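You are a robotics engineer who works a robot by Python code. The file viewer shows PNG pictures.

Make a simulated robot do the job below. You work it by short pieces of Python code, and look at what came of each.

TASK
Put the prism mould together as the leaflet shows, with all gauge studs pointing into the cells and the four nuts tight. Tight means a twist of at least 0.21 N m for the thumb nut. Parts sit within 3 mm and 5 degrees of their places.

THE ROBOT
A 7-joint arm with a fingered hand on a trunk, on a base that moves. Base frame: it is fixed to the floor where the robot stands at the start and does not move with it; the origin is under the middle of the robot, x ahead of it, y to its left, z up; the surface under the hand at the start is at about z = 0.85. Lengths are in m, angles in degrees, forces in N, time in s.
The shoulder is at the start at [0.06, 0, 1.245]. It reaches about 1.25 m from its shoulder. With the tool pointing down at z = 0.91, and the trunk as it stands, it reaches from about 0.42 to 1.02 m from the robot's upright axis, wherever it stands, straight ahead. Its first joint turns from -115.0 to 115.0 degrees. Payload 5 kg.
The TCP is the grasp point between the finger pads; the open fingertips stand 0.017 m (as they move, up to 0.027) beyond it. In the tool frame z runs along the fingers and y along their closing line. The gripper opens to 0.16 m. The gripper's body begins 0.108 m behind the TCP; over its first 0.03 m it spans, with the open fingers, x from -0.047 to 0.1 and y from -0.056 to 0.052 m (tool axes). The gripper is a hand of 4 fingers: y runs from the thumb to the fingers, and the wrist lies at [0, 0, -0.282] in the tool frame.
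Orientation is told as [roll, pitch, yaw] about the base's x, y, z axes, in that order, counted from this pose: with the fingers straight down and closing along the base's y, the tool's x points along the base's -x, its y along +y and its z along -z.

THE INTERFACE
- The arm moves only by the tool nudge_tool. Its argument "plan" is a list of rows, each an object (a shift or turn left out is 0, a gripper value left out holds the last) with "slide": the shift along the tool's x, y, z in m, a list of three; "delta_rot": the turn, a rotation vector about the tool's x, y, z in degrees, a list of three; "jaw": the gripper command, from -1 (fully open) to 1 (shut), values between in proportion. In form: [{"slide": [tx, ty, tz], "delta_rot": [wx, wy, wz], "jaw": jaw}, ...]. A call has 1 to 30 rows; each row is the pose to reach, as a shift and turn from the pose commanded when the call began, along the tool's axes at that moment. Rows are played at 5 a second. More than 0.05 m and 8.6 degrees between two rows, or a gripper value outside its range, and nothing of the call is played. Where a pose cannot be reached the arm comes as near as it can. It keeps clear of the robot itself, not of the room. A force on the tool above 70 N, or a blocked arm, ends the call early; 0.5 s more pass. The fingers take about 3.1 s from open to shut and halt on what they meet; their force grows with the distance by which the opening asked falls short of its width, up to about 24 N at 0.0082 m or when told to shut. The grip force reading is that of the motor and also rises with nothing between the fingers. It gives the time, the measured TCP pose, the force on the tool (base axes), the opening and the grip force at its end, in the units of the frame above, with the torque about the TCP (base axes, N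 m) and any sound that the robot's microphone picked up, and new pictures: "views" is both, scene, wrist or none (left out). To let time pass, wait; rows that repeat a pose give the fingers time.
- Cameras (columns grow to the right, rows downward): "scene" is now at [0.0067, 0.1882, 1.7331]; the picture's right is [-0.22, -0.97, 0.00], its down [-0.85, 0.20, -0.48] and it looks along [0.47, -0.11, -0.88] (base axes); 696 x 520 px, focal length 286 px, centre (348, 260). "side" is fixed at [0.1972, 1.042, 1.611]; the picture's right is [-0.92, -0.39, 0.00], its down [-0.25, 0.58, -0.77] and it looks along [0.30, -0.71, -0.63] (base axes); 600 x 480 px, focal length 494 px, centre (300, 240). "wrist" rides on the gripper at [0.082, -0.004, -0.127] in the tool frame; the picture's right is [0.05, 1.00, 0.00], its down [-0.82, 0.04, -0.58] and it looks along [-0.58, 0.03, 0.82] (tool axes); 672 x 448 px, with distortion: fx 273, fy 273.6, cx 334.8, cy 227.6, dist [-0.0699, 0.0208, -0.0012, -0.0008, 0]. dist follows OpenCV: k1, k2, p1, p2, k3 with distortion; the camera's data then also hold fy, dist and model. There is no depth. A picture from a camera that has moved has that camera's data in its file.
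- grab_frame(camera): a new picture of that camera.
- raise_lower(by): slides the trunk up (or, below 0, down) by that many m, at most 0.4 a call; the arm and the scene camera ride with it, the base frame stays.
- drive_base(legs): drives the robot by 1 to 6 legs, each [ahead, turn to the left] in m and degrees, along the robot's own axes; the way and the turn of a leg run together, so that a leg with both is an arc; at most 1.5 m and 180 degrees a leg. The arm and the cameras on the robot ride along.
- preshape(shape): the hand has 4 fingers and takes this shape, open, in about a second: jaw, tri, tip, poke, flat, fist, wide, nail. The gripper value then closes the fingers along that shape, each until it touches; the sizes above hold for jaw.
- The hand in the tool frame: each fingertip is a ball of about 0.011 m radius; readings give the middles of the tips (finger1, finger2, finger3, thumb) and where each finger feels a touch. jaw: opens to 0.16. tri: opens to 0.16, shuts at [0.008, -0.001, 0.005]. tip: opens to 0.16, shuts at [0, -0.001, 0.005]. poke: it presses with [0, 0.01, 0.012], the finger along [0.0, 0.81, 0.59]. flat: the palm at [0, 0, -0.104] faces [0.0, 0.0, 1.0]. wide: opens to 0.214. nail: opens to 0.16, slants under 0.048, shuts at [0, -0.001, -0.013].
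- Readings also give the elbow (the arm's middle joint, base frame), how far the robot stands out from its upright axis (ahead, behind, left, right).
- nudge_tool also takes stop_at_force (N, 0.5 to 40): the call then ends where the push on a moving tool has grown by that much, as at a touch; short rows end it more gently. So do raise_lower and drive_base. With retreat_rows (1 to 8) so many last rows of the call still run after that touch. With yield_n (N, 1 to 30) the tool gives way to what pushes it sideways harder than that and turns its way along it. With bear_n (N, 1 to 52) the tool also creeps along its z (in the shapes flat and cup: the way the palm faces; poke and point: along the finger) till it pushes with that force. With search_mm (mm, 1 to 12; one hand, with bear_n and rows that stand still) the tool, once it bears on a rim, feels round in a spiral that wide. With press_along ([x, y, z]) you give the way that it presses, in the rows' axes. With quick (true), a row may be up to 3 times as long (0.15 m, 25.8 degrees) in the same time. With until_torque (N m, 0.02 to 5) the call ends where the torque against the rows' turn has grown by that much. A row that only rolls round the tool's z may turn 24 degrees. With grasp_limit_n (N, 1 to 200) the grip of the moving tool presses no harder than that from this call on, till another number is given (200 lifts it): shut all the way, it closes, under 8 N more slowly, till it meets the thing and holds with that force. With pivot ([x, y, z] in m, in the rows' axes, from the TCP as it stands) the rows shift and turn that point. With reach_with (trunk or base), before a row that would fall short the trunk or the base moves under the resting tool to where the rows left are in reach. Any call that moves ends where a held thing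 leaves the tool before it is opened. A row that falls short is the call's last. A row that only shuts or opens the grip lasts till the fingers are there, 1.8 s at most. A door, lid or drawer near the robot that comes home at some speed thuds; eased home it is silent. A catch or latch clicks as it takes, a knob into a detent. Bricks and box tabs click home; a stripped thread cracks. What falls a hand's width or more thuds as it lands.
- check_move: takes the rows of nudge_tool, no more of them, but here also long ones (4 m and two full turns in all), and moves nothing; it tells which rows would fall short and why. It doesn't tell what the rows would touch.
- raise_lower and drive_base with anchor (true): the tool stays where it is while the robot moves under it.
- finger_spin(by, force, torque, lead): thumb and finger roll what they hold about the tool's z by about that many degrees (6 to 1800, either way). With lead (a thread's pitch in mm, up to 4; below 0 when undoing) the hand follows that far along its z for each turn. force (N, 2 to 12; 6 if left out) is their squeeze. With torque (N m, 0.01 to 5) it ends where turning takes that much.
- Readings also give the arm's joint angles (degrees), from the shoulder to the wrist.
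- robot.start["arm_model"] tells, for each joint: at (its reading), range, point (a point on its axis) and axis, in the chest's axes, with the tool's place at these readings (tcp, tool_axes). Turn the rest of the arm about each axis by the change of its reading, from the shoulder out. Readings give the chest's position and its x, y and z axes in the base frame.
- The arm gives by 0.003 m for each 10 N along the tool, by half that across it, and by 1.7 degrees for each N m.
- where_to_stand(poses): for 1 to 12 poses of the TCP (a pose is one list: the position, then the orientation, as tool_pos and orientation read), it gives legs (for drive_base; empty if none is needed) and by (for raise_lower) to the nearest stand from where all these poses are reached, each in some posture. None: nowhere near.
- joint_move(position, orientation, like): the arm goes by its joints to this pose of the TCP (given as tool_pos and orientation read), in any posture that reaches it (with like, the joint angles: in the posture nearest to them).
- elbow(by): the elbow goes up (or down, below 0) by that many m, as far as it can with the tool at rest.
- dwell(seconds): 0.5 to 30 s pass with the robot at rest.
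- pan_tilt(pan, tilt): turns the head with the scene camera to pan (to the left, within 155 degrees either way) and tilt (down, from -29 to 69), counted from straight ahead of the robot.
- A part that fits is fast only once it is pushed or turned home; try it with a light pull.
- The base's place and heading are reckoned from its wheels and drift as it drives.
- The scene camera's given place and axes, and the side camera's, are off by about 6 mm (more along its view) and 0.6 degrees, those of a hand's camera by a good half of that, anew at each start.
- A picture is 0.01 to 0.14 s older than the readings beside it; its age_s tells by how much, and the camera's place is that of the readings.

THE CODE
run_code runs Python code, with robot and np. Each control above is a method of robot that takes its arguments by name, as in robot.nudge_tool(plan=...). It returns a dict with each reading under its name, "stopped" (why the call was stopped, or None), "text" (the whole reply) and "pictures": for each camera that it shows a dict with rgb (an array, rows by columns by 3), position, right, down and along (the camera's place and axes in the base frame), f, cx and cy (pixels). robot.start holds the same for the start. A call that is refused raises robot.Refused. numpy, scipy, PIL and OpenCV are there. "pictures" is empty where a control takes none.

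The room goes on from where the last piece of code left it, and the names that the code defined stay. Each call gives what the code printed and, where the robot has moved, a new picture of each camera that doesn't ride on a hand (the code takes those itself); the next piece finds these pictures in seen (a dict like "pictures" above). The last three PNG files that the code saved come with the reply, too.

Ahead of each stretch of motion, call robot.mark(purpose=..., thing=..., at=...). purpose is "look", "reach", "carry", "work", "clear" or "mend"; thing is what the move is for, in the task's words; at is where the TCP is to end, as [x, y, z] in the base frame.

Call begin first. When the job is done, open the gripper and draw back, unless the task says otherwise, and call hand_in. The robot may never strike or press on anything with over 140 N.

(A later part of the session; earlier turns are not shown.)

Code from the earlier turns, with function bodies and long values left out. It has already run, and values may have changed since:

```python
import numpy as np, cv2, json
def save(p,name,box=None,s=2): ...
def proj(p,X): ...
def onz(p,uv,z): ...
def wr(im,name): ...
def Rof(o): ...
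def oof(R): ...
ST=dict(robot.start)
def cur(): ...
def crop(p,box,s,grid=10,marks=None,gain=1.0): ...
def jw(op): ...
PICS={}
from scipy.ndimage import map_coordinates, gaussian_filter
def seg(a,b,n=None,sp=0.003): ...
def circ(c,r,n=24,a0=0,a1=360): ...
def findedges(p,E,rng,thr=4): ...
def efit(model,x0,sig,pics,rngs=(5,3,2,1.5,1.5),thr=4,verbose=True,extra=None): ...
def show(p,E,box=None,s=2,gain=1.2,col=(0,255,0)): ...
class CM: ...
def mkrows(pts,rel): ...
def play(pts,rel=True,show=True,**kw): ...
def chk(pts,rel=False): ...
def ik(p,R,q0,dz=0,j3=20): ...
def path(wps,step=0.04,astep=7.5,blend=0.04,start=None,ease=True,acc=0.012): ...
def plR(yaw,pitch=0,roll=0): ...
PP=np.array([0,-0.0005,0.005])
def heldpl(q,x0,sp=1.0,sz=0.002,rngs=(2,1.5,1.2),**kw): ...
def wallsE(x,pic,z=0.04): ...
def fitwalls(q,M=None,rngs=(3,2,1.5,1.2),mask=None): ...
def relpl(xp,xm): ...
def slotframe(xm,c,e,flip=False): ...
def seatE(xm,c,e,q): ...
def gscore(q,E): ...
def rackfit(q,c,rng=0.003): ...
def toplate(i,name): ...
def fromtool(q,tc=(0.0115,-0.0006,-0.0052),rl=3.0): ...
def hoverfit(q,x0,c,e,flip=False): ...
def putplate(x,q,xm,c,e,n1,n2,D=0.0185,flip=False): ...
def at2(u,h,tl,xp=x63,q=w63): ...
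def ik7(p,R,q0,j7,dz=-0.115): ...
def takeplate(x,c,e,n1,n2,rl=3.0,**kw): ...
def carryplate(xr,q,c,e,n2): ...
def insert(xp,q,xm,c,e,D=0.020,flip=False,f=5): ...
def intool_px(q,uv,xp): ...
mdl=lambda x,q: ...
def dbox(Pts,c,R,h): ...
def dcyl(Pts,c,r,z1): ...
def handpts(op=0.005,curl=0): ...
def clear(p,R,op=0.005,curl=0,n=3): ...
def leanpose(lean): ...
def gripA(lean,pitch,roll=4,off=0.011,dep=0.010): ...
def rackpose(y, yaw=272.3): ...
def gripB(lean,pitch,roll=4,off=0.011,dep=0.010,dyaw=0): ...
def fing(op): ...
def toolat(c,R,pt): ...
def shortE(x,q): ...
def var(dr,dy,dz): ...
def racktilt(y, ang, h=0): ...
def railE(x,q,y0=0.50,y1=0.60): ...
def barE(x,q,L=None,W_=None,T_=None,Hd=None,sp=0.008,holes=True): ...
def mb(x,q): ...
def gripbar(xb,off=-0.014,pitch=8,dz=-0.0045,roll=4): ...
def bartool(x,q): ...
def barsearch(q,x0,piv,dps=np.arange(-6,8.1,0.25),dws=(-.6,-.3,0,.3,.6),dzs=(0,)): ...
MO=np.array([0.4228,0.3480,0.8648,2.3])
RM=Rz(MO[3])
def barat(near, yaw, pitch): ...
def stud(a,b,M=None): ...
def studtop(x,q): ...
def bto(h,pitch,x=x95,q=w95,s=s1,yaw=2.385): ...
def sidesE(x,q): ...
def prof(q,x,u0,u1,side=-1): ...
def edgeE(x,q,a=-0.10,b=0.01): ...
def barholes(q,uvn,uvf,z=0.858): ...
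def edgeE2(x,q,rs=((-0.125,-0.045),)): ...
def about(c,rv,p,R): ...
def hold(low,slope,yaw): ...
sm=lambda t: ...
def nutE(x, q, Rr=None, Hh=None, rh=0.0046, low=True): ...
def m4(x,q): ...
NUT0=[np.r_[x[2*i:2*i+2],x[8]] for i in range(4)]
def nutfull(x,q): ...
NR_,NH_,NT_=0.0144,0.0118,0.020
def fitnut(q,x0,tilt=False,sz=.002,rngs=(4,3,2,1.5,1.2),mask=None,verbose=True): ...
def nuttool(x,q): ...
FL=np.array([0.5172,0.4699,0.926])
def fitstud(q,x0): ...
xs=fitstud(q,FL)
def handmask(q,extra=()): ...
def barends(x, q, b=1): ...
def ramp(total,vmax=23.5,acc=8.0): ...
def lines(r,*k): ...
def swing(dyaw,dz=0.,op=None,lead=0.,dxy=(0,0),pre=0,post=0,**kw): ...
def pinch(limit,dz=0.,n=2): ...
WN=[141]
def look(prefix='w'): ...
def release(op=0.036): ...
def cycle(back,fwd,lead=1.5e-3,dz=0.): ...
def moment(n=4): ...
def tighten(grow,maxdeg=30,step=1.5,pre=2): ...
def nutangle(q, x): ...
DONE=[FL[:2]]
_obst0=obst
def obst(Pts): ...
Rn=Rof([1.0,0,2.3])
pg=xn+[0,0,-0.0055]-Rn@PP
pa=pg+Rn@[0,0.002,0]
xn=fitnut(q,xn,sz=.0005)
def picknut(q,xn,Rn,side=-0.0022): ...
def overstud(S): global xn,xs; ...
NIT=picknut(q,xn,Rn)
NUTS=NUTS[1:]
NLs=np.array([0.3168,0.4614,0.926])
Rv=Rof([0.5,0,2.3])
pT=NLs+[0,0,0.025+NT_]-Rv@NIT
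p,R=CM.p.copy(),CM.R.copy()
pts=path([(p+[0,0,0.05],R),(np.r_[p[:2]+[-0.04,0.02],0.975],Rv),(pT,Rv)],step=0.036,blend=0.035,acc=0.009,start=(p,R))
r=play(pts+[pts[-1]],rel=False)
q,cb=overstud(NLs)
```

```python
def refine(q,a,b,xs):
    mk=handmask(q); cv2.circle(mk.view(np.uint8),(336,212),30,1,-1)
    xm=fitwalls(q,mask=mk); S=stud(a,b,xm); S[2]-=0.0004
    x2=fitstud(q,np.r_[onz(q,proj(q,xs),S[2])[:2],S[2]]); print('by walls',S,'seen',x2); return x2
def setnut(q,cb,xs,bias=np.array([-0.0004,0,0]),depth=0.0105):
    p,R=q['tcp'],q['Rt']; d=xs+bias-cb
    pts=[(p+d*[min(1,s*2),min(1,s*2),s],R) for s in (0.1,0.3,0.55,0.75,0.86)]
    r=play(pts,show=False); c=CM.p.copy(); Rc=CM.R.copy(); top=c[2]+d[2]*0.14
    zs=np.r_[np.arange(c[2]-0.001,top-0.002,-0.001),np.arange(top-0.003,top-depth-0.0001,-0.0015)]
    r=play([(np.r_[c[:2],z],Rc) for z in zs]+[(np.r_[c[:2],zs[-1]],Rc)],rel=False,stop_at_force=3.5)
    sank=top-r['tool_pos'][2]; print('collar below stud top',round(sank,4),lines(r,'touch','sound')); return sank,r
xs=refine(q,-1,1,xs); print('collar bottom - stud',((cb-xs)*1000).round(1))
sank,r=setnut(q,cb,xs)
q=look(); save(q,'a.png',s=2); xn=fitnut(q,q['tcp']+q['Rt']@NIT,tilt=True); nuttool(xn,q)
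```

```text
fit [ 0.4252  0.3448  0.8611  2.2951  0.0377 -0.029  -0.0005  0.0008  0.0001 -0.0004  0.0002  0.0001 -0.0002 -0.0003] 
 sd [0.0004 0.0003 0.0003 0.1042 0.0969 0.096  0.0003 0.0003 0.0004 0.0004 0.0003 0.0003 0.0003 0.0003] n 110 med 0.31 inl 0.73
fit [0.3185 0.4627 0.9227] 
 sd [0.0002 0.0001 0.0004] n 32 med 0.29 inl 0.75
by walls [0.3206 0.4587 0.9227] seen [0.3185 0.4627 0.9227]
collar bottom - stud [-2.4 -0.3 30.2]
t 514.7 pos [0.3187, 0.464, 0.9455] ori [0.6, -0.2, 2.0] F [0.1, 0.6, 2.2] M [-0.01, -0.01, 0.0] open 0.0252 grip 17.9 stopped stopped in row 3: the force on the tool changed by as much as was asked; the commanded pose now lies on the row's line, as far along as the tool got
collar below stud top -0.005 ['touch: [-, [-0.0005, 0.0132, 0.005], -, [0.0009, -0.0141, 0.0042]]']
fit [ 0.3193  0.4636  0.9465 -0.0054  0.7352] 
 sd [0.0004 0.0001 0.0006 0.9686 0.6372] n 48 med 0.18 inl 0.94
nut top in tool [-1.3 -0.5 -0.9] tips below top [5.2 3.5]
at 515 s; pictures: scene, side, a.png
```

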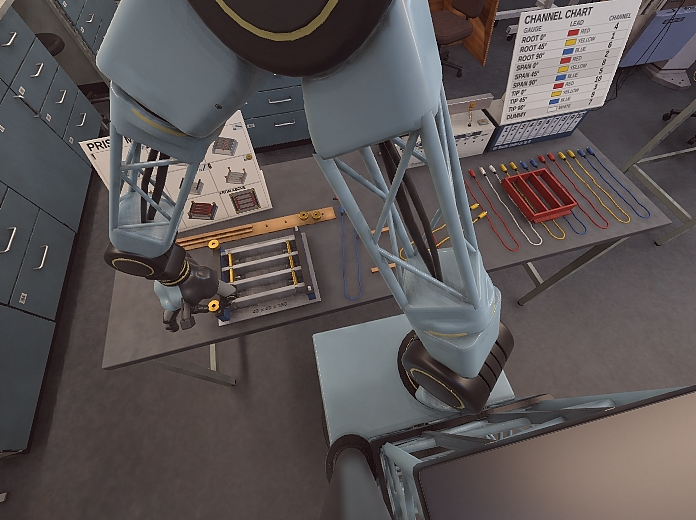

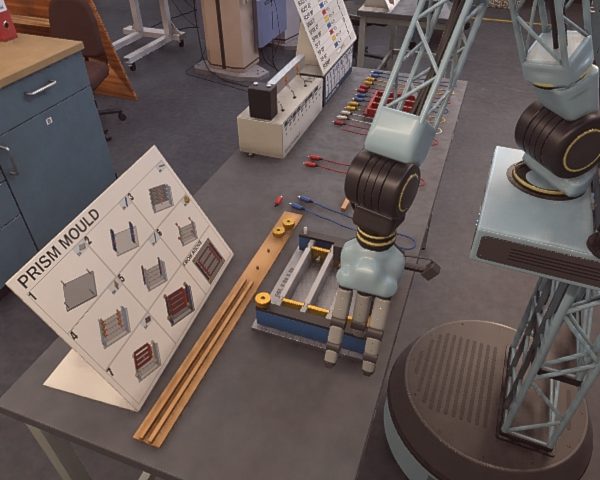

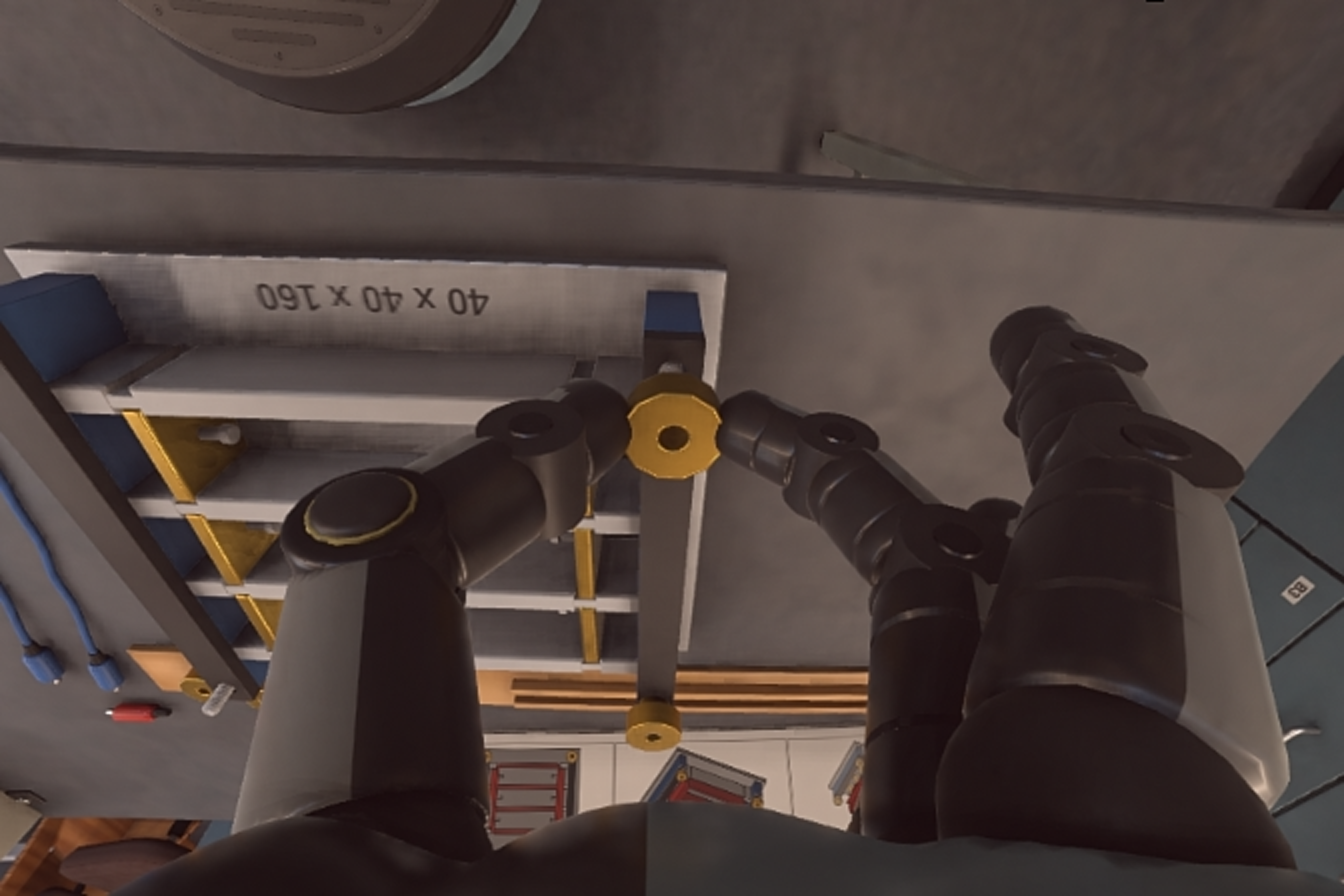

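```python
def footoff(q,xn):
    # nut resting on the stud's tip: the foot of the stud is 33 mm below the nut's top
    def mdl(x,q):
        d=q['position']-x; a=np.degrees(np.arctan2(d[1],d[0])); return circ(x,0.004,10,a-45,a+45)
    best=max((np.r_[xn[:2]+q['Rt'][:2,0]*u,xn[2]-0.033] for u in np.arange(-0.001,0.005,0.00025)),key=lambda x:np.mean(map_coordinates(q['rgb'].astype(float).mean(2),proj(q,mdl(x-q['Rt'][:,0]*0.0006,q)[:,:3]).T[::-1],order=1)-map_coordinates(q['rgb'].astype(float).mean(2),proj(q,mdl(x+q['Rt'][:,0]*0.0006,q)[:,:3]).T[::-1],order=1)))
    x=efit(mdl,best,[.001,.001,.00001],[q],rngs=(1.2,1),thr=3,verbose=False); return (xn[:3]-x)[:2]
a=PICS['w136']; xa=fitnut(a,a['tcp']+a['Rt']@NIT,verbose=False); print('first nut when it rested on the tip',footoff(a,xa)*1000)
xq=fitnut(q,xn,verbose=False); fo=footoff(q,xq); print('now',fo*1000)
wr(np.hstack([crop(b,(315,170,357,225),14,gain=1.3) for b in (a,q)]),'b.png')
```

```text
first nut when it rested on the tip [ 1.9549 -0.0148]
now [2.8825 1.1528]
at 515 s; pictures: b.png
```

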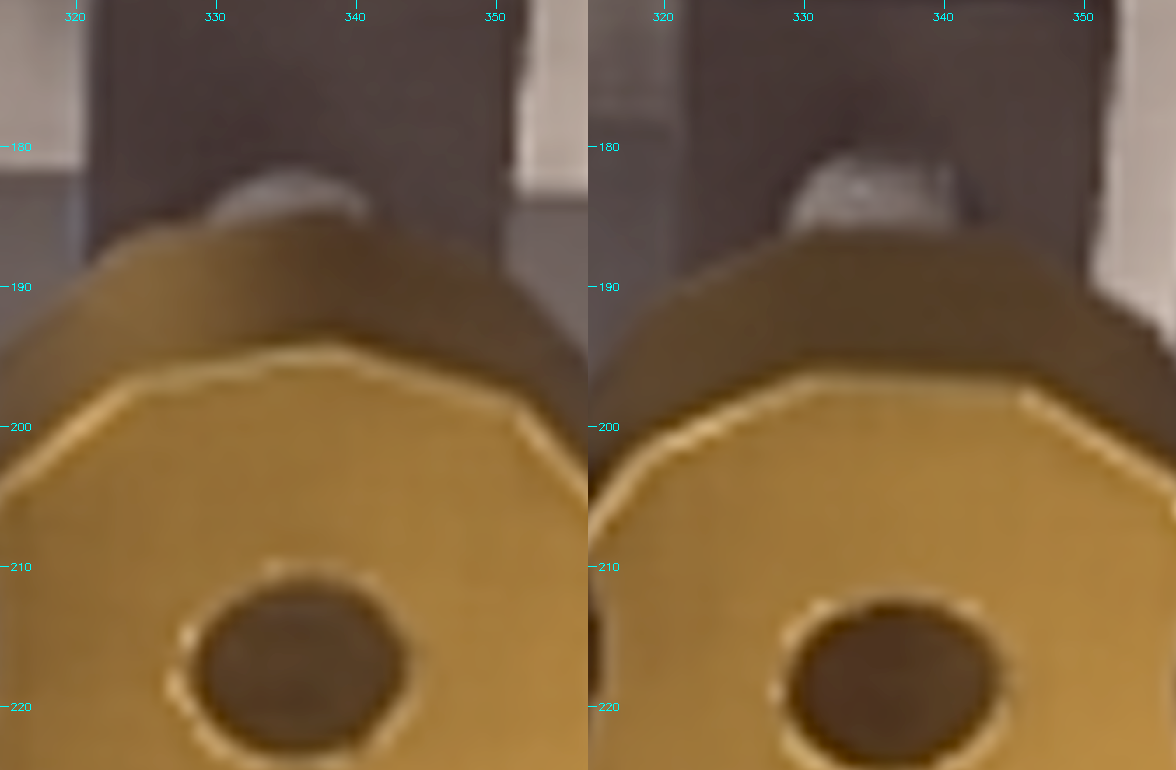

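```python
def reseat(dxy,depth=0.0095):
    p,R=CM.p.copy(),CM.R.copy(); d=np.r_[dxy,0]; z0=cur()[0][2]
    r=play([(p+d*0.4+[0,0,0.0018],R),(p+d+[0,0,0.0018],R),(p+d+[0,0,0.0012],R)]+[(p+d-[0,0,dz],R) for dz in np.r_[0,.001,np.arange(0.002,depth+.0001,0.0015),depth]],rel=False,stop_at_force=4)
    print('sank',round(z0-r['tool_pos'][2],4),lines(r,'touch','sound')); return z0-r['tool_pos'][2],r
sank,r=reseat([-0.0023,-0.0009])
q=look(); xn=fitnut(q,q['tcp']+q['Rt']@NIT,tilt=True); nuttool(xn,q); wr(crop(q,(300,165,372,250),9,gain=1.3),'b.png')
```

```text
t 517.5 pos [0.3157, 0.4634, 0.9361] ori [0.6, -0.2, 2.0] F [0.2, -0.1, -2.5] M [0.0, -0.02, 0.0] open 0.025 grip 18.0 stopped stopped in row 12: the force on the tool changed by as much as was asked; the commanded pose now lies on the row's line, as far along as the tool got
sank 0.0095 ['touch: [-, [-0.001, 0.0135, 0.0049], -, [0.0006, -0.0144, 0.0038]]']
fit [ 0.315   0.4626  0.9391  0.5852 -0.4953] 
 sd [0.0004 0.0001 0.0006 1.0225 0.6345] n 50 med 0.2 inl 0.98
nut top in tool [-0.8 -0.5 -1.2] tips below top [5.5 5.7]
at 518 s; pictures: scene, side, b.png
```

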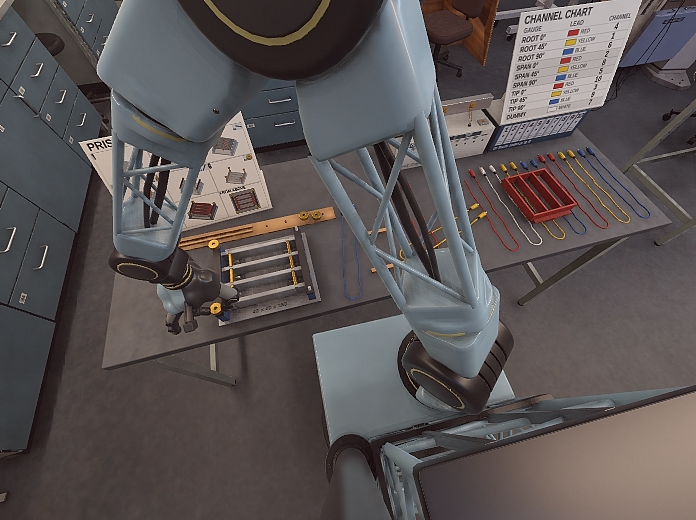

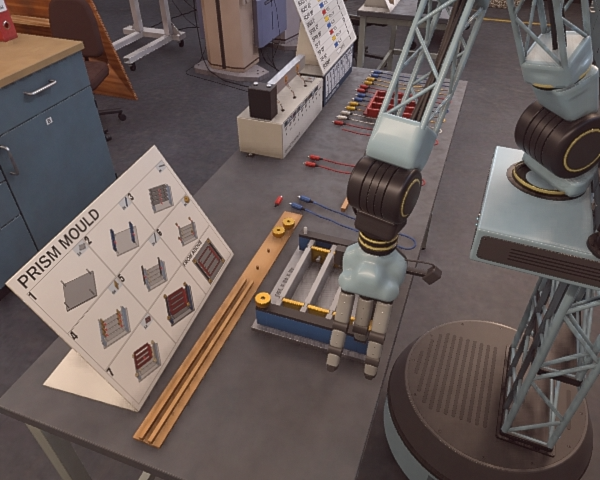

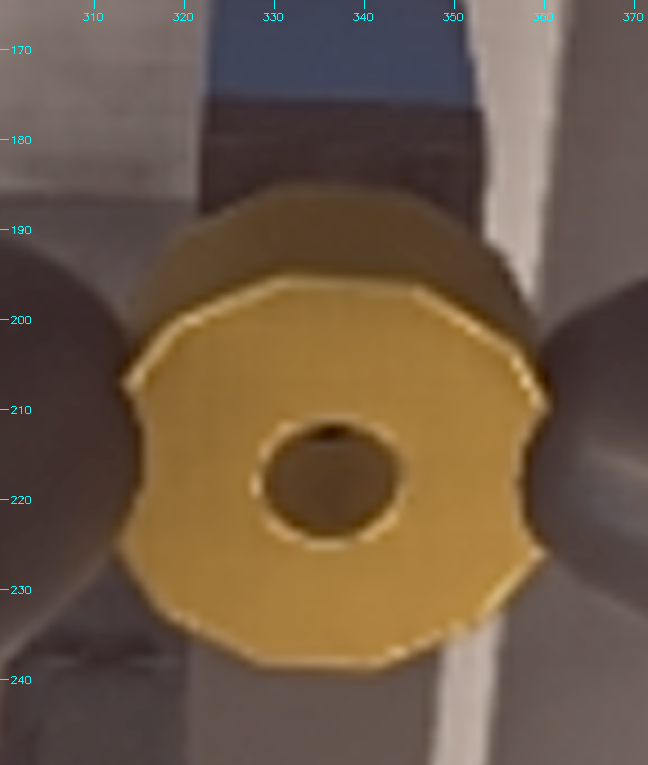

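```python
robot.mark(purpose='work',thing='second brass thumb nut',at=[0.316,0.463,0.931])
r=swing(-192,lead=1.35e-3,post=1,until_torque=0.10,grasp_limit_n=12); print(lines(r,'touch','sound','heard','joint'))
q=look(); xn=fitnut(q,q['tcp']+q['Rt']@NIT,verbose=False); print(xn); nuttool(xn,q)
tot=192
for k in range(5):
    if r['stopped']: break
    nt=q['Rt'].T@(xn-q['tcp'])
    r=cycle(340,340,lead=1.3e-3,dz=float(np.clip((nt[2]+0.001)*0.6,-0.001,0.001))); print(lines(r,'joint angles'))
    tot+=340-((r['orientation'][2]+190+180)%360-180)%360*(1 if r['stopped'] else 0)
    q=look(); xn=fitnut(q,q['tcp']+q['Rt']@[0,-0.001,-0.001],verbose=False); print(xn,tot); nuttool(xn,q)
save(q,'a.png',s=2)
```

```text
t 520.8 pos [0.317, 0.4637, 0.9368] ori [-0.3, 0.0, 169.5] F [4.3, 0.1, -2.7] M [-0.04, -0.04, 0.04] open 0.0247 grip 11.5 stopped None
['touch: [-, [-0.0005, 0.0141, 0.0054], -, [0.0007, -0.014, 0.0035]]', 'joint angles: [-79.4, 24.0, -21.5, 123.0, 15.1, 35.0, 147.6]', "joints allow a turn about the tool's z of: [30.0, -360.0]"]
[0.3178 0.4631 0.9366]
nut top in tool [-0.5 -1.   0.2] tips below top [6.2 3.5]
t 528.6 pos [0.3163, 0.4627, 0.9357] ori [-0.2, -0.1, 150.1] F [1.2, 1.7, -0.4] M [0.02, 0.0, -0.02] open 0.0255 grip 11.4 stopped None
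t 532.7 pos [0.3165, 0.4639, 0.9341] ori [-0.1, -0.4, 169.7] F [2.9, 0.1, -0.4] M [-0.03, 0.0, 0.02] open 0.0249 grip 11.9 stopped None
['touch: [-, [0.0009, 0.0143, 0.0063], -, [-0.0006, -0.0142, 0.004]]']
['joint angles: [-78.8, 24.2, -21.0, 123.0, 15.3, 35.2, 147.2]']
[0.3159 0.4642 0.9352] 532.0
nut top in tool [ 0.4 -1.5 -0.3] tips below top [6.7 5.2]
t 540.1 pos [0.3156, 0.4632, 0.9348] ori [0.0, 0.1, 150.0] F [0.9, 1.6, -0.3] M [0.03, 0.01, 0.02] open 0.0251 grip 5.6 stopped None
t 544.3 pos [0.3157, 0.4626, 0.9332] ori [-0.2, -0.1, 169.5] F [1.1, 2.6, 0.1] M [-0.04, -0.03, 0.02] open 0.0241 grip 11.8 stopped None
['touch: [-, [-0.0007, 0.0147, 0.0063], -, [0.0016, -0.0149, 0.0039]]']
['joint angles: [-78.9, 24.3, -21.1, 123.2, 15.5, 34.7, 147.2]']
[0.3172 0.4636 0.9348] 872.0
nut top in tool [ 0.5 -1.7 -1.1] tips below top [7.  5.4]
t 551.4 pos [0.3148, 0.4617, 0.9325] ori [0.1, 0.0, 150.0] F [-0.1, 1.3, -1.3] M [0.0, 0.03, -0.04] open 0.0257 grip 12.1 stopped None
t 555.5 pos [0.3167, 0.4616, 0.9321] ori [-0.3, -0.1, 169.6] F [4.0, 2.1, 0.8] M [0.01, -0.02, 0.01] open 0.0248 grip 12.0 stopped None
['touch: [-, [0.0007, 0.0133, 0.0062], -, [-0.0009, -0.015, 0.004]]']
['joint angles: [-79.2, 24.4, -21.5, 123.2, 15.8, 34.7, 146.8]']
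[0.317  0.4647 0.9344] 1212.0
nut top in tool [-0.  -1.8 -1.2] tips below top [6.9 5.1]
t 563.3 pos [0.3159, 0.4616, 0.9324] ori [0.1, 0.0, 149.9] F [0.5, 0.5, -0.6] M [-0.06, 0.02, 0.02] open 0.0259 grip 11.8 stopped None
t 567.7 pos [0.3164, 0.4627, 0.9305] ori [-0.1, -0.2, 172.6] F [1.7, -0.6, 0.3] M [-0.04, -0.03, 0.13] open 0.0265 grip 11.7 stopped stopped in row 19: the torque grew by the amount asked; the commanded pose is now the measured one
['touch: [-, [-0.002, 0.0143, 0.006], -, [0.0029, -0.0168, 0.0041]]']
['joint angles: [-78.4, 24.5, -20.6, 123.1, 15.3, 34.8, 144.3]']
[0.318  0.4642 0.9324] 1549.4
nut top in tool [ 0.6 -2.  -1.2] tips below top [7.1 4.8]
at 568 s; pictures: scene, side, a.png
```

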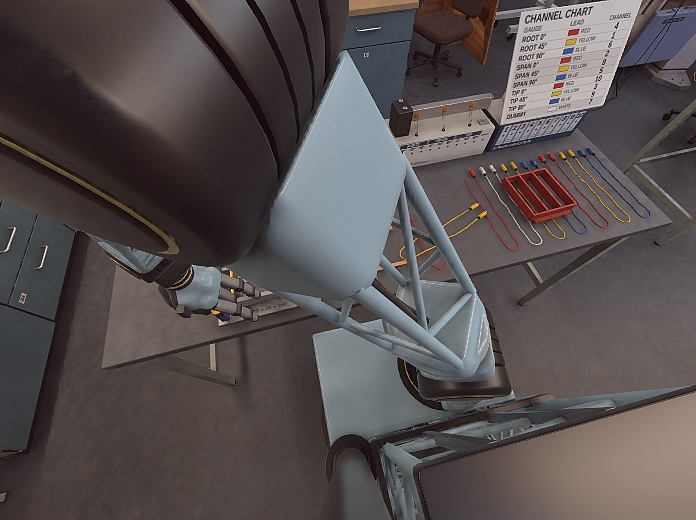

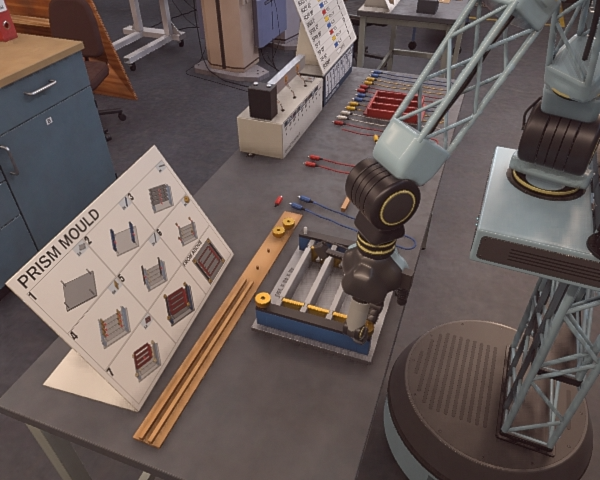

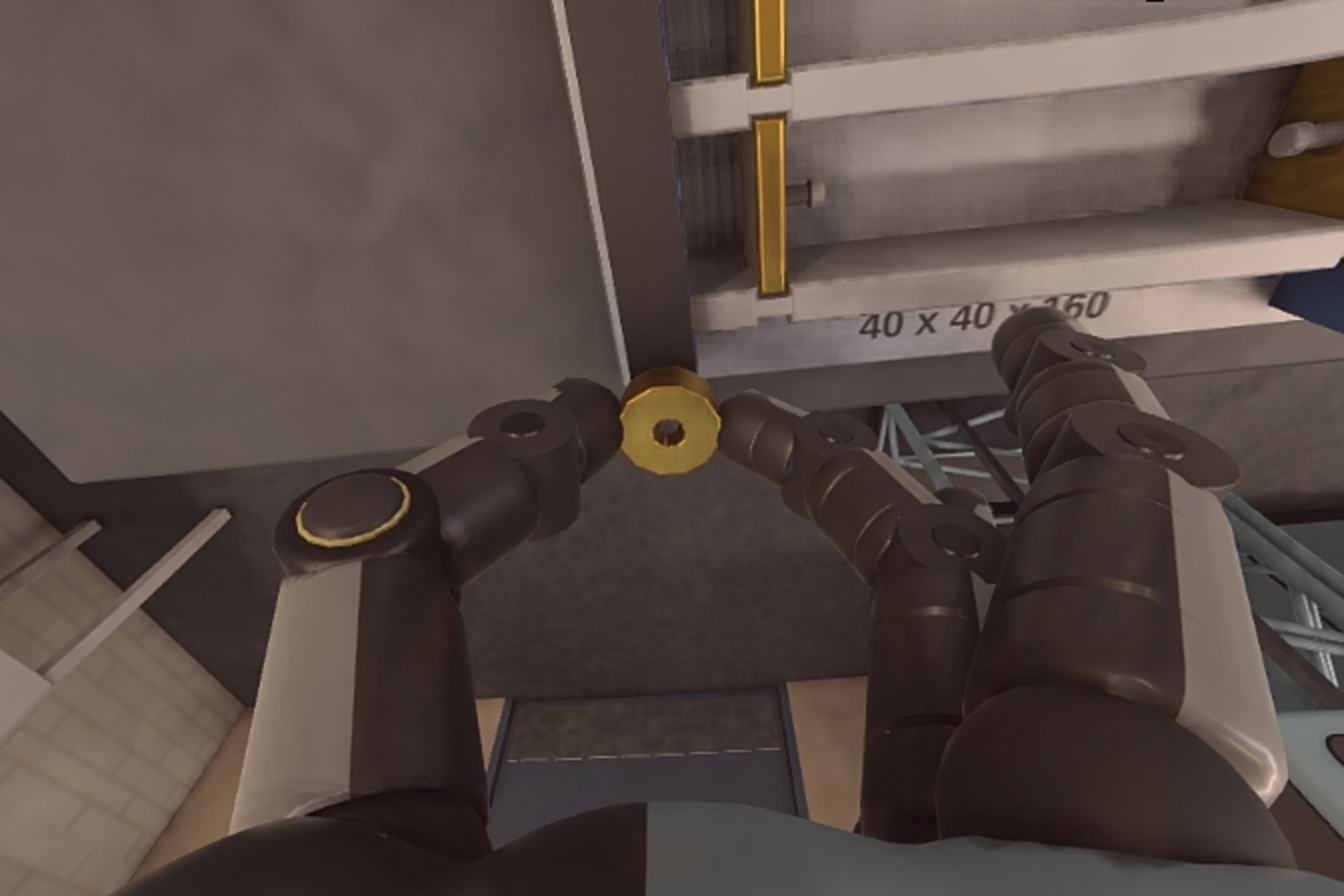

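```python
def final(q,xn,yaw_start,maxdeg=57):
    va=nutangle(q,xn)[0]; y0=oof(CM.R)[2]
    ys=yaw_start+((va+15-90-yaw_start+15)%30-15)
    back=(ys-y0)%360; print('corners at',va,'grip at yaw',round(ys,1),'back',round(back,1))
    release(); swing(back,op=0.036,show=False)
    r=pinch(24,n=2)
    r=tighten(0.33-max(0,r['moment'][2])*0.7,maxdeg=maxdeg,step=3,pre=0)
    m_=moment(2); q=look(); xx=fitnut(q,q['tcp']+q['Rt']@[0,-0.001,-0.001],verbose=False); nuttool(xx,q)
    print('at rest',m_,'nut',xx,'corners',nutangle(q,xx),'expected if it followed',round((va+oof(q['Rt'])[2]-ys)%30,1)); return q,xx
q,xn=final(q,xn,-20)
wr(crop(q,(300,175,372,250),9,gain=1.3),'b.png')
```

```text
corners at 15.0 grip at yaw -30.0 back 157.4
t 573.4 pos [0.3155, 0.4616, 0.9298] ori [0.2, -0.1, -30.8] F [0.1, 0.4, -1.2] M [0.02, -0.04, -0.05] open 0.0242 grip 23.8 stopped None
t 578.0 pos [0.315, 0.4618, 0.9299] ori [0.2, -0.1, -66.2] F [0.0, -1.3, 0.6] M [0.02, -0.05, 0.32] open 0.0239 grip 24.0 stopped stopped in row 13: the torque grew by the amount asked; the commanded pose is now the measured one
turned 35.8 ['moment: [0.02, -0.05, 0.32]', 'touch: [-, [-0.0009, 0.0145, 0.0065], -, [0.0014, -0.013, 0.0041]]']
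nut top in tool [ 0.6 -0.2 -2.2] tips below top [8.3 6.3]
at rest (np.float64(0.265), [0.24, 0.29]) nut [0.3152 0.4629 0.9323] corners (np.float64(20.2), np.float64(0.17)) expected if it followed 8.7
at 579 s; pictures: scene, side, b.png
```

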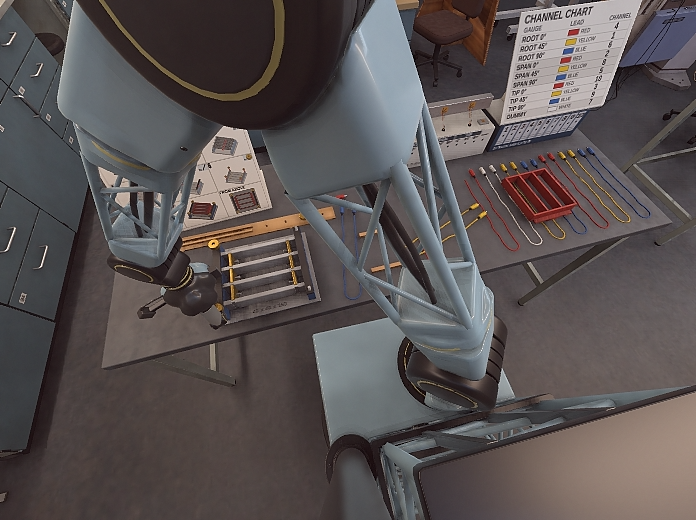

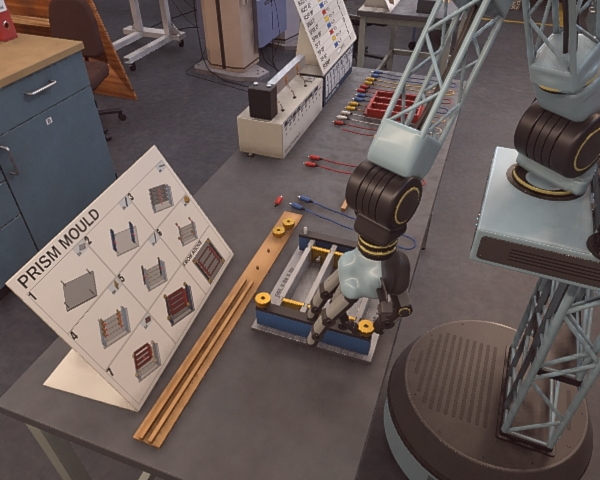

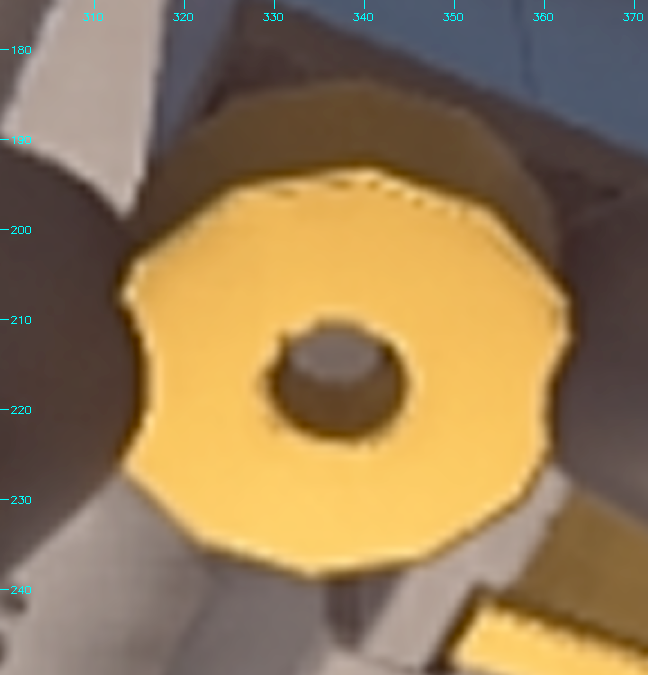

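```python
DONE.append(NLs[:2])
NRs=np.array([0.3267,0.2259,0.926]); FRs=np.array([0.5266,0.2343,0.926])
for yw in (-70,-80,-90):
    Rc=Rof([1,0,yw]); print(yw,[clear(n-Rc@[0,-0.001,-0.001],Rc,0.036,c,3) for n in (NUT0[2],) for c in (0,1)])
for S in (NRs,FRs):
    p0=S+[0,0,0.005]
    pts=path([(CM.p+[0,0,0.04],CM.R),([0.45,0.3,0.97],Rof([0,0,-66])),(p0+[0,0,0.04],Rof([0,0,-66])),(p0,Rof([0,0,-66]))],step=0.08,astep=20,start=(CM.p,CM.R))
    pts+=[(p0,Rof([0,0,y])) for y in (-110,-150,-190,-205,-150,-90,-30,30,80,110,130)]
    print(len(pts),robot.check_move(plan=mkrows([a[:2] for a in pts],False))['text'][:900])
for dz in (-0.115,-0.165,-0.215): print(dz,ik(NRs+[0,0,0.005],Rof([0,0,-55]),ST['joint angles'],dz=dz,j3=10))
```

```text
-70 [[(2.7, 'nut', 15), (10.7, 'table', 0), (20.7, 'leaf', 45)], [(2.7, 'nut', 15), (10.7, 'table', 0), (23.3, 'bar', 23)]]
-80 [[(2.7, 'nut', 15), (10.7, 'table', 0), (14.2, 'bar', 23)], [(2.7, 'nut', 15), (10.7, 'table', 0), (14.2, 'bar', 23)]]
-90 [[(2.7, 'nut', 15), (6.2, 'bar', 23), (9.7, 'blue', 22)], [(2.7, 'nut', 15), (6.2, 'bar', 23), (9.7, 'blue', 22)]]
23 every row is in reach
fingertips at the last pose, as now bent (base frame): [[0.27, 0.142, 0.927], [0.309, 0.212, 0.925], [0.233, 0.189, 0.926], [0.343, 0.24, 0.927]]
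21 every row is in reach
fingertips at the last pose, as now bent (base frame): [[0.47, 0.148, 0.927], [0.509, 0.219, 0.925], [0.433, 0.196, 0.926], [0.542, 0.247, 0.927]]
-0.115 (array([-31.,   9.,  10., 147.,  -4.,  24.,   9.]), np.float64(0.0))
-0.165 (array([-30.,   2.,  10., 145.,  -1.,  33.,   6.]), np.float64(0.0))
-0.215 (array([-30.,  -3.,  10., 142.,   1.,  41.,   4.]), np.float64(0.0))
at 579 s; pictures: scene, side
```

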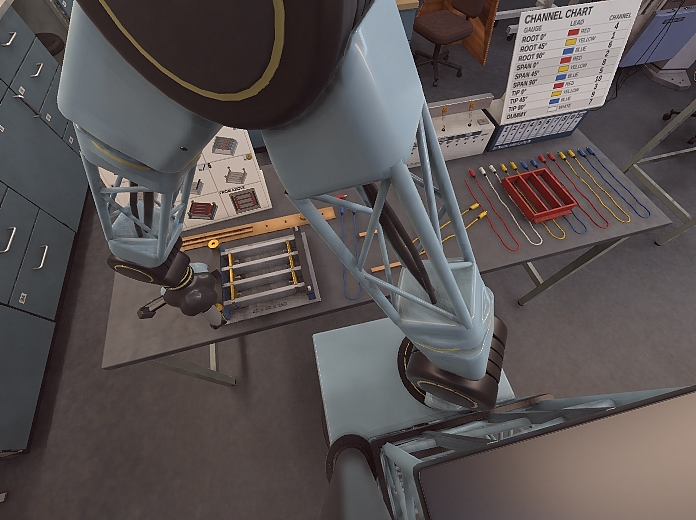

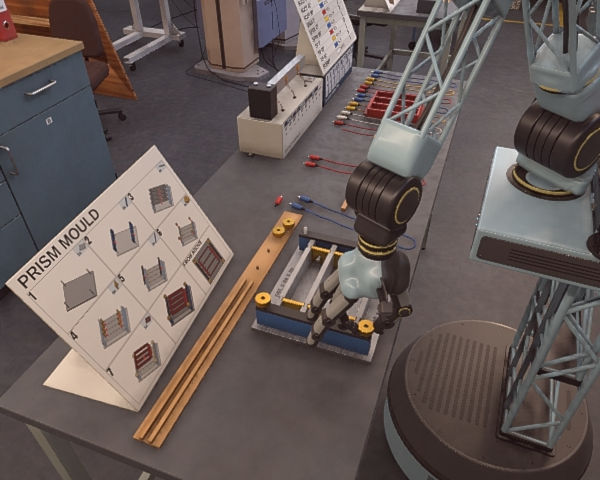

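```python
print(cur()[0],oof(cur()[1]))
print(NUT0,NUTS,DONE,NT_)
```

```text
[0.3157 0.4624 0.9301] [  0.2932  -0.1099 -66.2854]
[array([0.602 , 0.3302, 0.8782]), array([0.6046, 0.2695, 0.8782]), array([0.6069, 0.2076, 0.8782]), array([0.5986, 0.1674, 0.8782])] [array([0.6069, 0.2076]), array([0.5986, 0.1674])] [array([0.5172, 0.4699]), array([0.3168, 0.4614])] 0.02
at 579 s; pictures: none, as the robot has not moved
```

```python
xn=NUT0[2].copy(); Rn=Rof([1,0,-72]); pa=xn-Rn@[0,-0.0008,-0.0008]+[0,0,0.02]
p0=CM.p.copy()
wps=[(p0+[0,0,0.045],CM.R.copy(),0.038),(np.r_[pa[:2]+[-0.01,0.01],0.968],Rn,0.035),(pa,Rn,0.035)]
pts=path(wps,step=0.045,blend=0.03,start=(CM.p,CM.R))
print(len(pts),chk(pts))
for p,R,o in pts: print(p.round(3),clear(p,R,0.036,0,2))
```

```text
16 every row is in reach
[0.315 0.462 0.943] [(1.7, 'fitted', 0), (12.4, 'stud', 0)]
[0.316 0.461 0.961] [(14.7, 'fitted', 0), (24.8, 'stud', 0)]
[0.324 0.454 0.972] [(24.8, 'fitted', 15), (35.6, 'stud', 15)]
[0.342 0.439 0.974] [(30.1, 'fitted', 15), (41.3, 'stud', 15)]
[0.371 0.414 0.974] [(50.5, 'fitted', 15), (52.9, 'grey', 0)]
[0.404 0.385 0.973] [(43.7, 'fitted', 45), (50.6, 'stud', 45)]
[0.437 0.356 0.972] [(52.0, 'grey', 0), (52.5, 'fitted', 45)]
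[0.471 0.327 0.971] [(50.6, 'grey', 0), (82.4, 'bar', 15)]
[0.504 0.299 0.97 ] [(53.0, 'grey', 15), (59.6, 'bar', 15)]
[0.537 0.27  0.969] [(35.3, 'stud', 15), (43.9, 'bar', 15)]
[0.567 0.244 0.969] [(26.1, 'stud', 15), (40.5, 'bar', 15)]
[0.586 0.228 0.966] [(34.1, 'stud', 15), (41.4, 'bar', 15)]
[0.596 0.219 0.957] [(34.0, 'leaf', 45), (38.5, 'stud', 15)]
[0.602 0.213 0.936] [(26.5, 'leaf', 45), (33.2, 'bar', 15)]
[0.606 0.21  0.91 ] [(19.3, 'nut', 0), (23.1, 'leaf', 45)]
[0.608 0.208 0.897] [(9.4, 'nut', 15), (24.3, 'leaf', 45)]
at 579 s; pictures: scene, side
```

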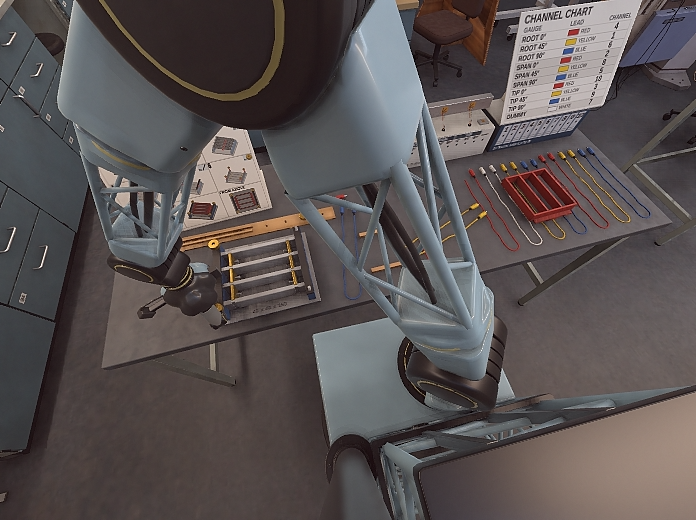

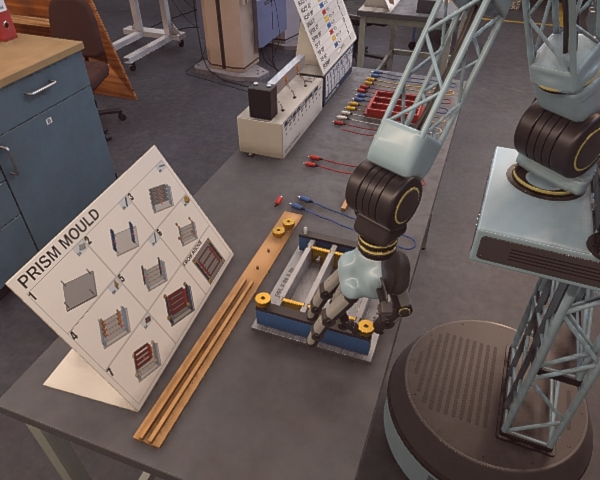

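```python
robot.mark(purpose='clear',thing='thumb nut',at=[0.315,0.462,0.965])
r=release(0.038); print(r['opening'],lines(r,'touch'))
robot.mark(purpose='reach',thing='thumb nut',at=(pa-[0,0,0.02]).round(3).tolist())
pts=path(wps,step=0.045,blend=0.03,start=(CM.p,CM.R))
r=play(pts+[pts[-1]],rel=False)
q=look(); xn=fitnut(q,xn,sz=.0005); nuttool(xn,q)
save(q,'a.png',s=2); wr(show(q,nutE(xn,q),(270,140,400,260),s=8,gain=1.3),'b.png')
```

```text
0.0392 []
t 584.5 pos [0.6078, 0.2087, 0.8993] ori [1.3, 0.1, -71.9] F [0.4, -0.1, 0.1] M [-0.02, 0.0, -0.02] open 0.0357 grip 0.1 stopped None
fit [0.6045 0.2057 0.878 ] 
 sd [0.0001 0.0002 0.0004] n 62 med 0.24 inl 0.95
nut top in tool [-0.8 -3.7 22. ] tips below top [-17.  -17.6]
at 585 s; pictures: scene, side, a.png, b.png
```

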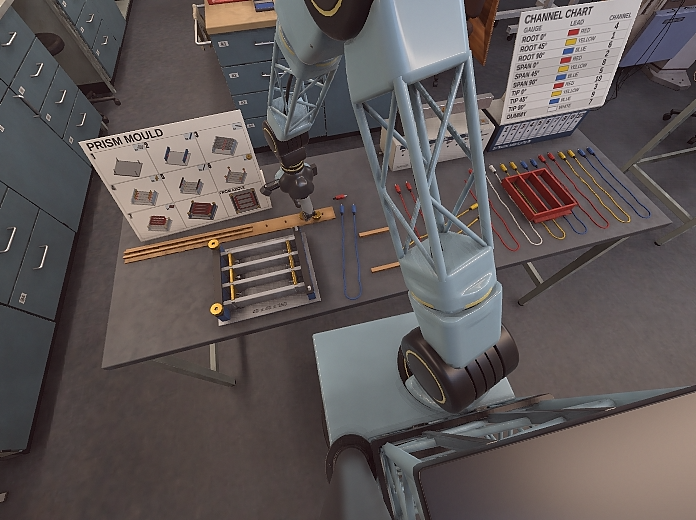

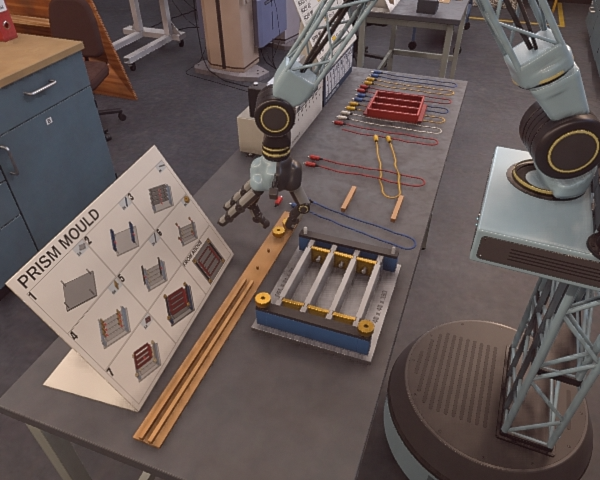

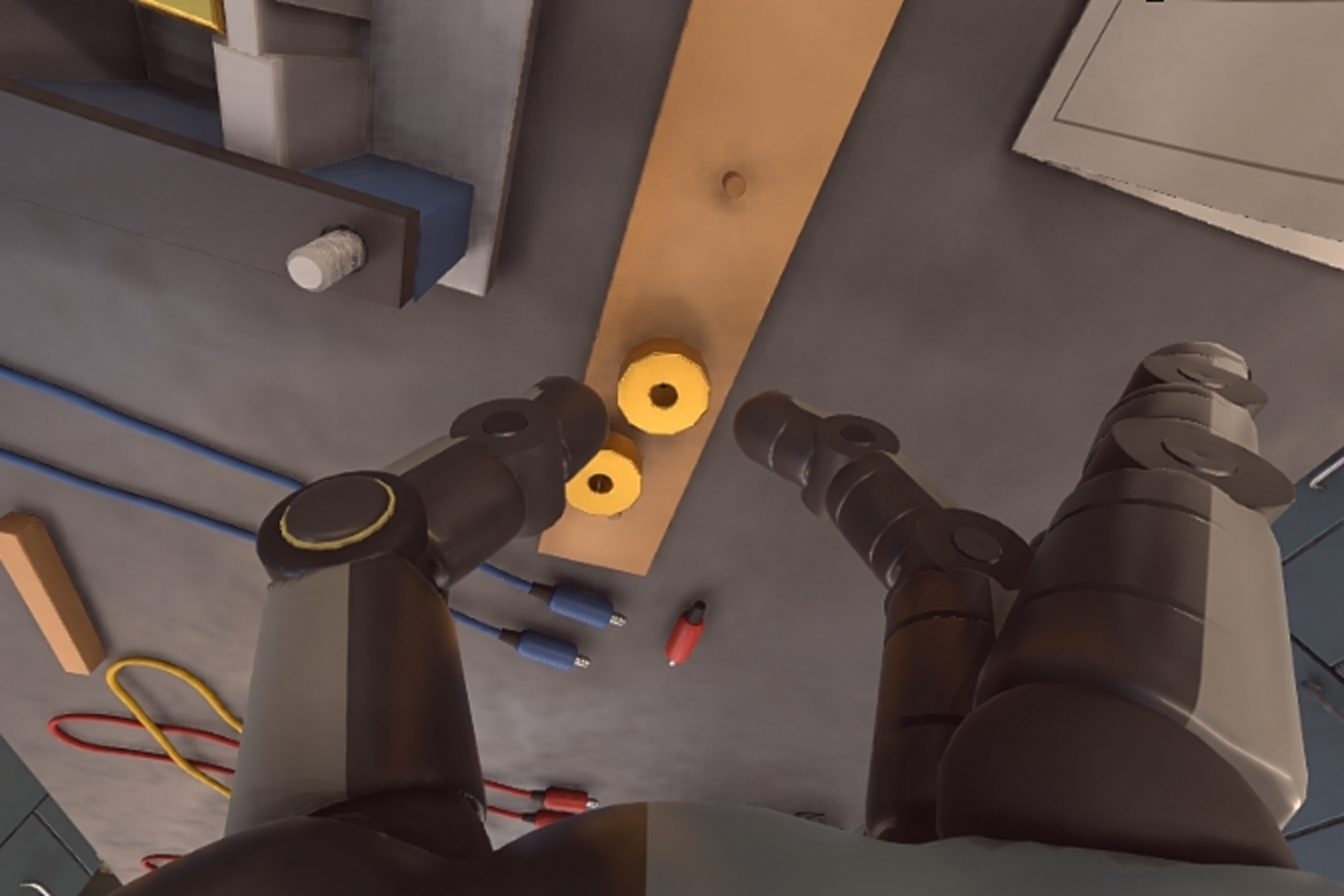

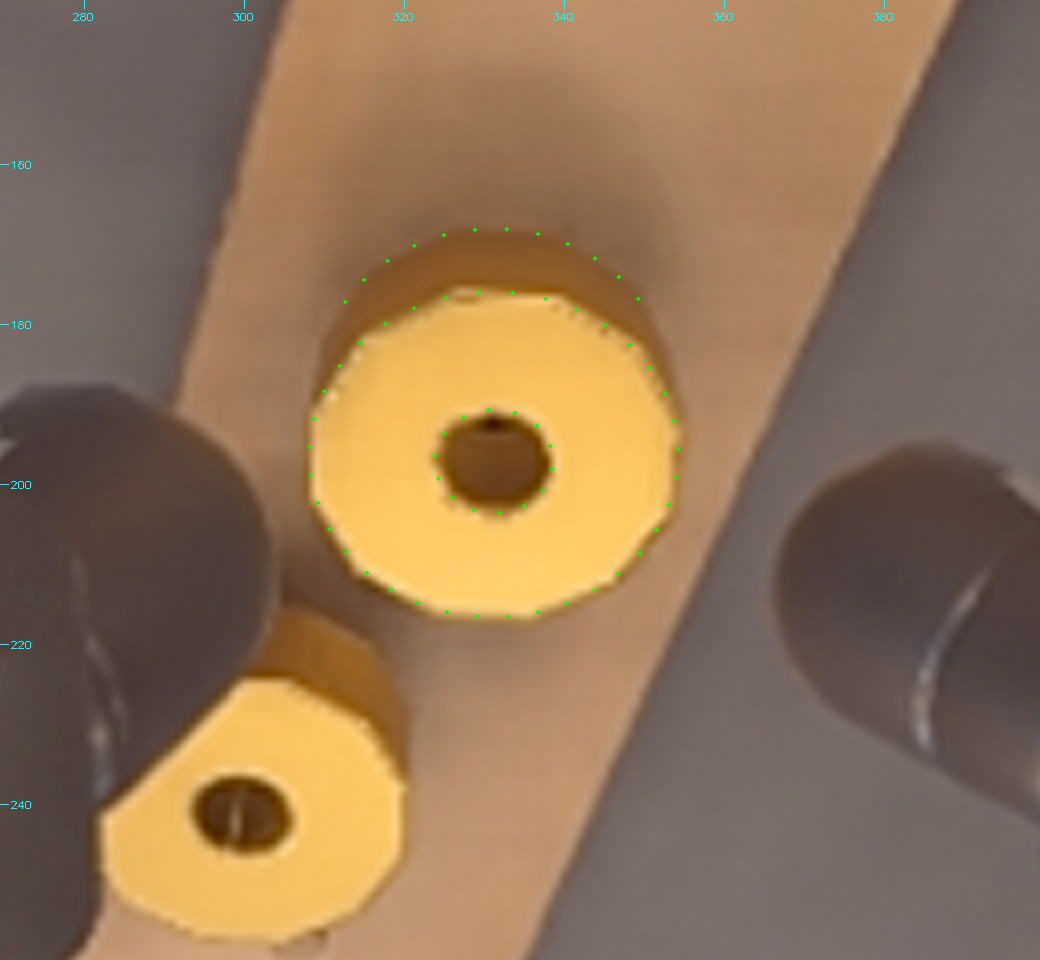

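```python
print(nutangle(q,xn))
va=nutangle(q,xn)[0]
xd=fitnut(q,NUT0[3],sz=.0005); print(xd)
NUTS[:]=[xd[:2].copy()]
for yw in [va+15-90-30*k for k in (-1,0,1,2)]:
    R_=Rof([1,0,yw]); p_=xn-R_@[0,-0.0008,-0.0008]
    print(round(yw,1),clear(p_,R_,0.035,0,4),clear(p_,R_,0.028,1,4))
```

```text
(np.float64(1.8), np.float64(0.19))
fit [0.596  0.1654 0.8782] 
 sd [0.0001 0.0003 0.0004] n 45 med 0.14 inl 0.96
[0.596  0.1654 0.8782]
-43.2 [(-4.8, 'nut', 16), (10.7, 'table', 0), (16.8, 'leaf', 45), (37.4, 'base', 15)] [(-3.9, 'nut', 16), (10.7, 'table', 0), (26.8, 'leaf', 45), (38.0, 'base', 16)]
-73.2 [(10.7, 'table', 0), (11.2, 'nut', 16), (21.1, 'bar', 22), (22.4, 'blue', 22)] [(10.4, 'nut', 16), (10.7, 'table', 0), (21.4, 'bar', 23), (23.0, 'blue', 22)]
-103.2 [(-0.5, 'bar', 23), (2.1, 'stud', 24), (4.0, 'blue', 22), (10.7, 'table', 0)] [(1.3, 'bar', 23), (4.0, 'stud', 24), (6.3, 'blue', 22), (10.7, 'table', 0)]
-133.2 [(10.3, 'bar', 23), (10.7, 'table', 0), (11.1, 'nut', 0), (13.9, 'stud', 24)] [(10.5, 'nut', 1), (10.7, 'table', 0), (11.9, 'bar', 23), (14.8, 'stud', 24)]
at 585 s; pictures: none, as the robot has not moved
```

```python
Rn=Rof([1,0,-73])
NIT=picknut(q,xn,Rn,side=-0.0008); print(NIT)
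q=PICS['w%d'%(WN[0]-1)]; xn=q['tcp']+q['Rt']@NIT
wr(show(q,nutE(xn,q),(270,160,400,280),s=8,gain=1.3),'b.png')
```

```text
t 586.4 pos [0.6056, 0.2069, 0.8754] ori [0.6, -0.1, -72.9] F [-0.6, 0.4, -0.4] M [-0.02, 0.02, 0.02] open 0.0357 grip 0.1 stopped None
fit [0.6047 0.2074 0.8762] 
 sd [0.0001 0.0003 0.0005] n 62 med 0.23 inl 0.84
nut top in tool [ 1.2 -0.6 -1. ] tips below top [6.4 5.1]
t 587.2 pos [0.6063, 0.2071, 0.876] ori [0.6, -0.2, -72.9] F [-0.6, -1.0, 0.1] M [0.03, 0.0, -0.01] open 0.0231 grip 12.8 stopped None
['touch: [-, [-0.0011, 0.015, 0.0065], -, [0.001, -0.0144, 0.0052]]']
fit [0.6063 0.2061 0.8766] 
 sd [0.0001 0.0003 0.0005] n 54 med 0.23 inl 0.93
nut top in tool [-0.8 -0.7 -0.2] tips below top [6.2 6. ]
[-0.0008 -0.0007 -0.0002]
at 587 s; pictures: scene, side, b.png
```

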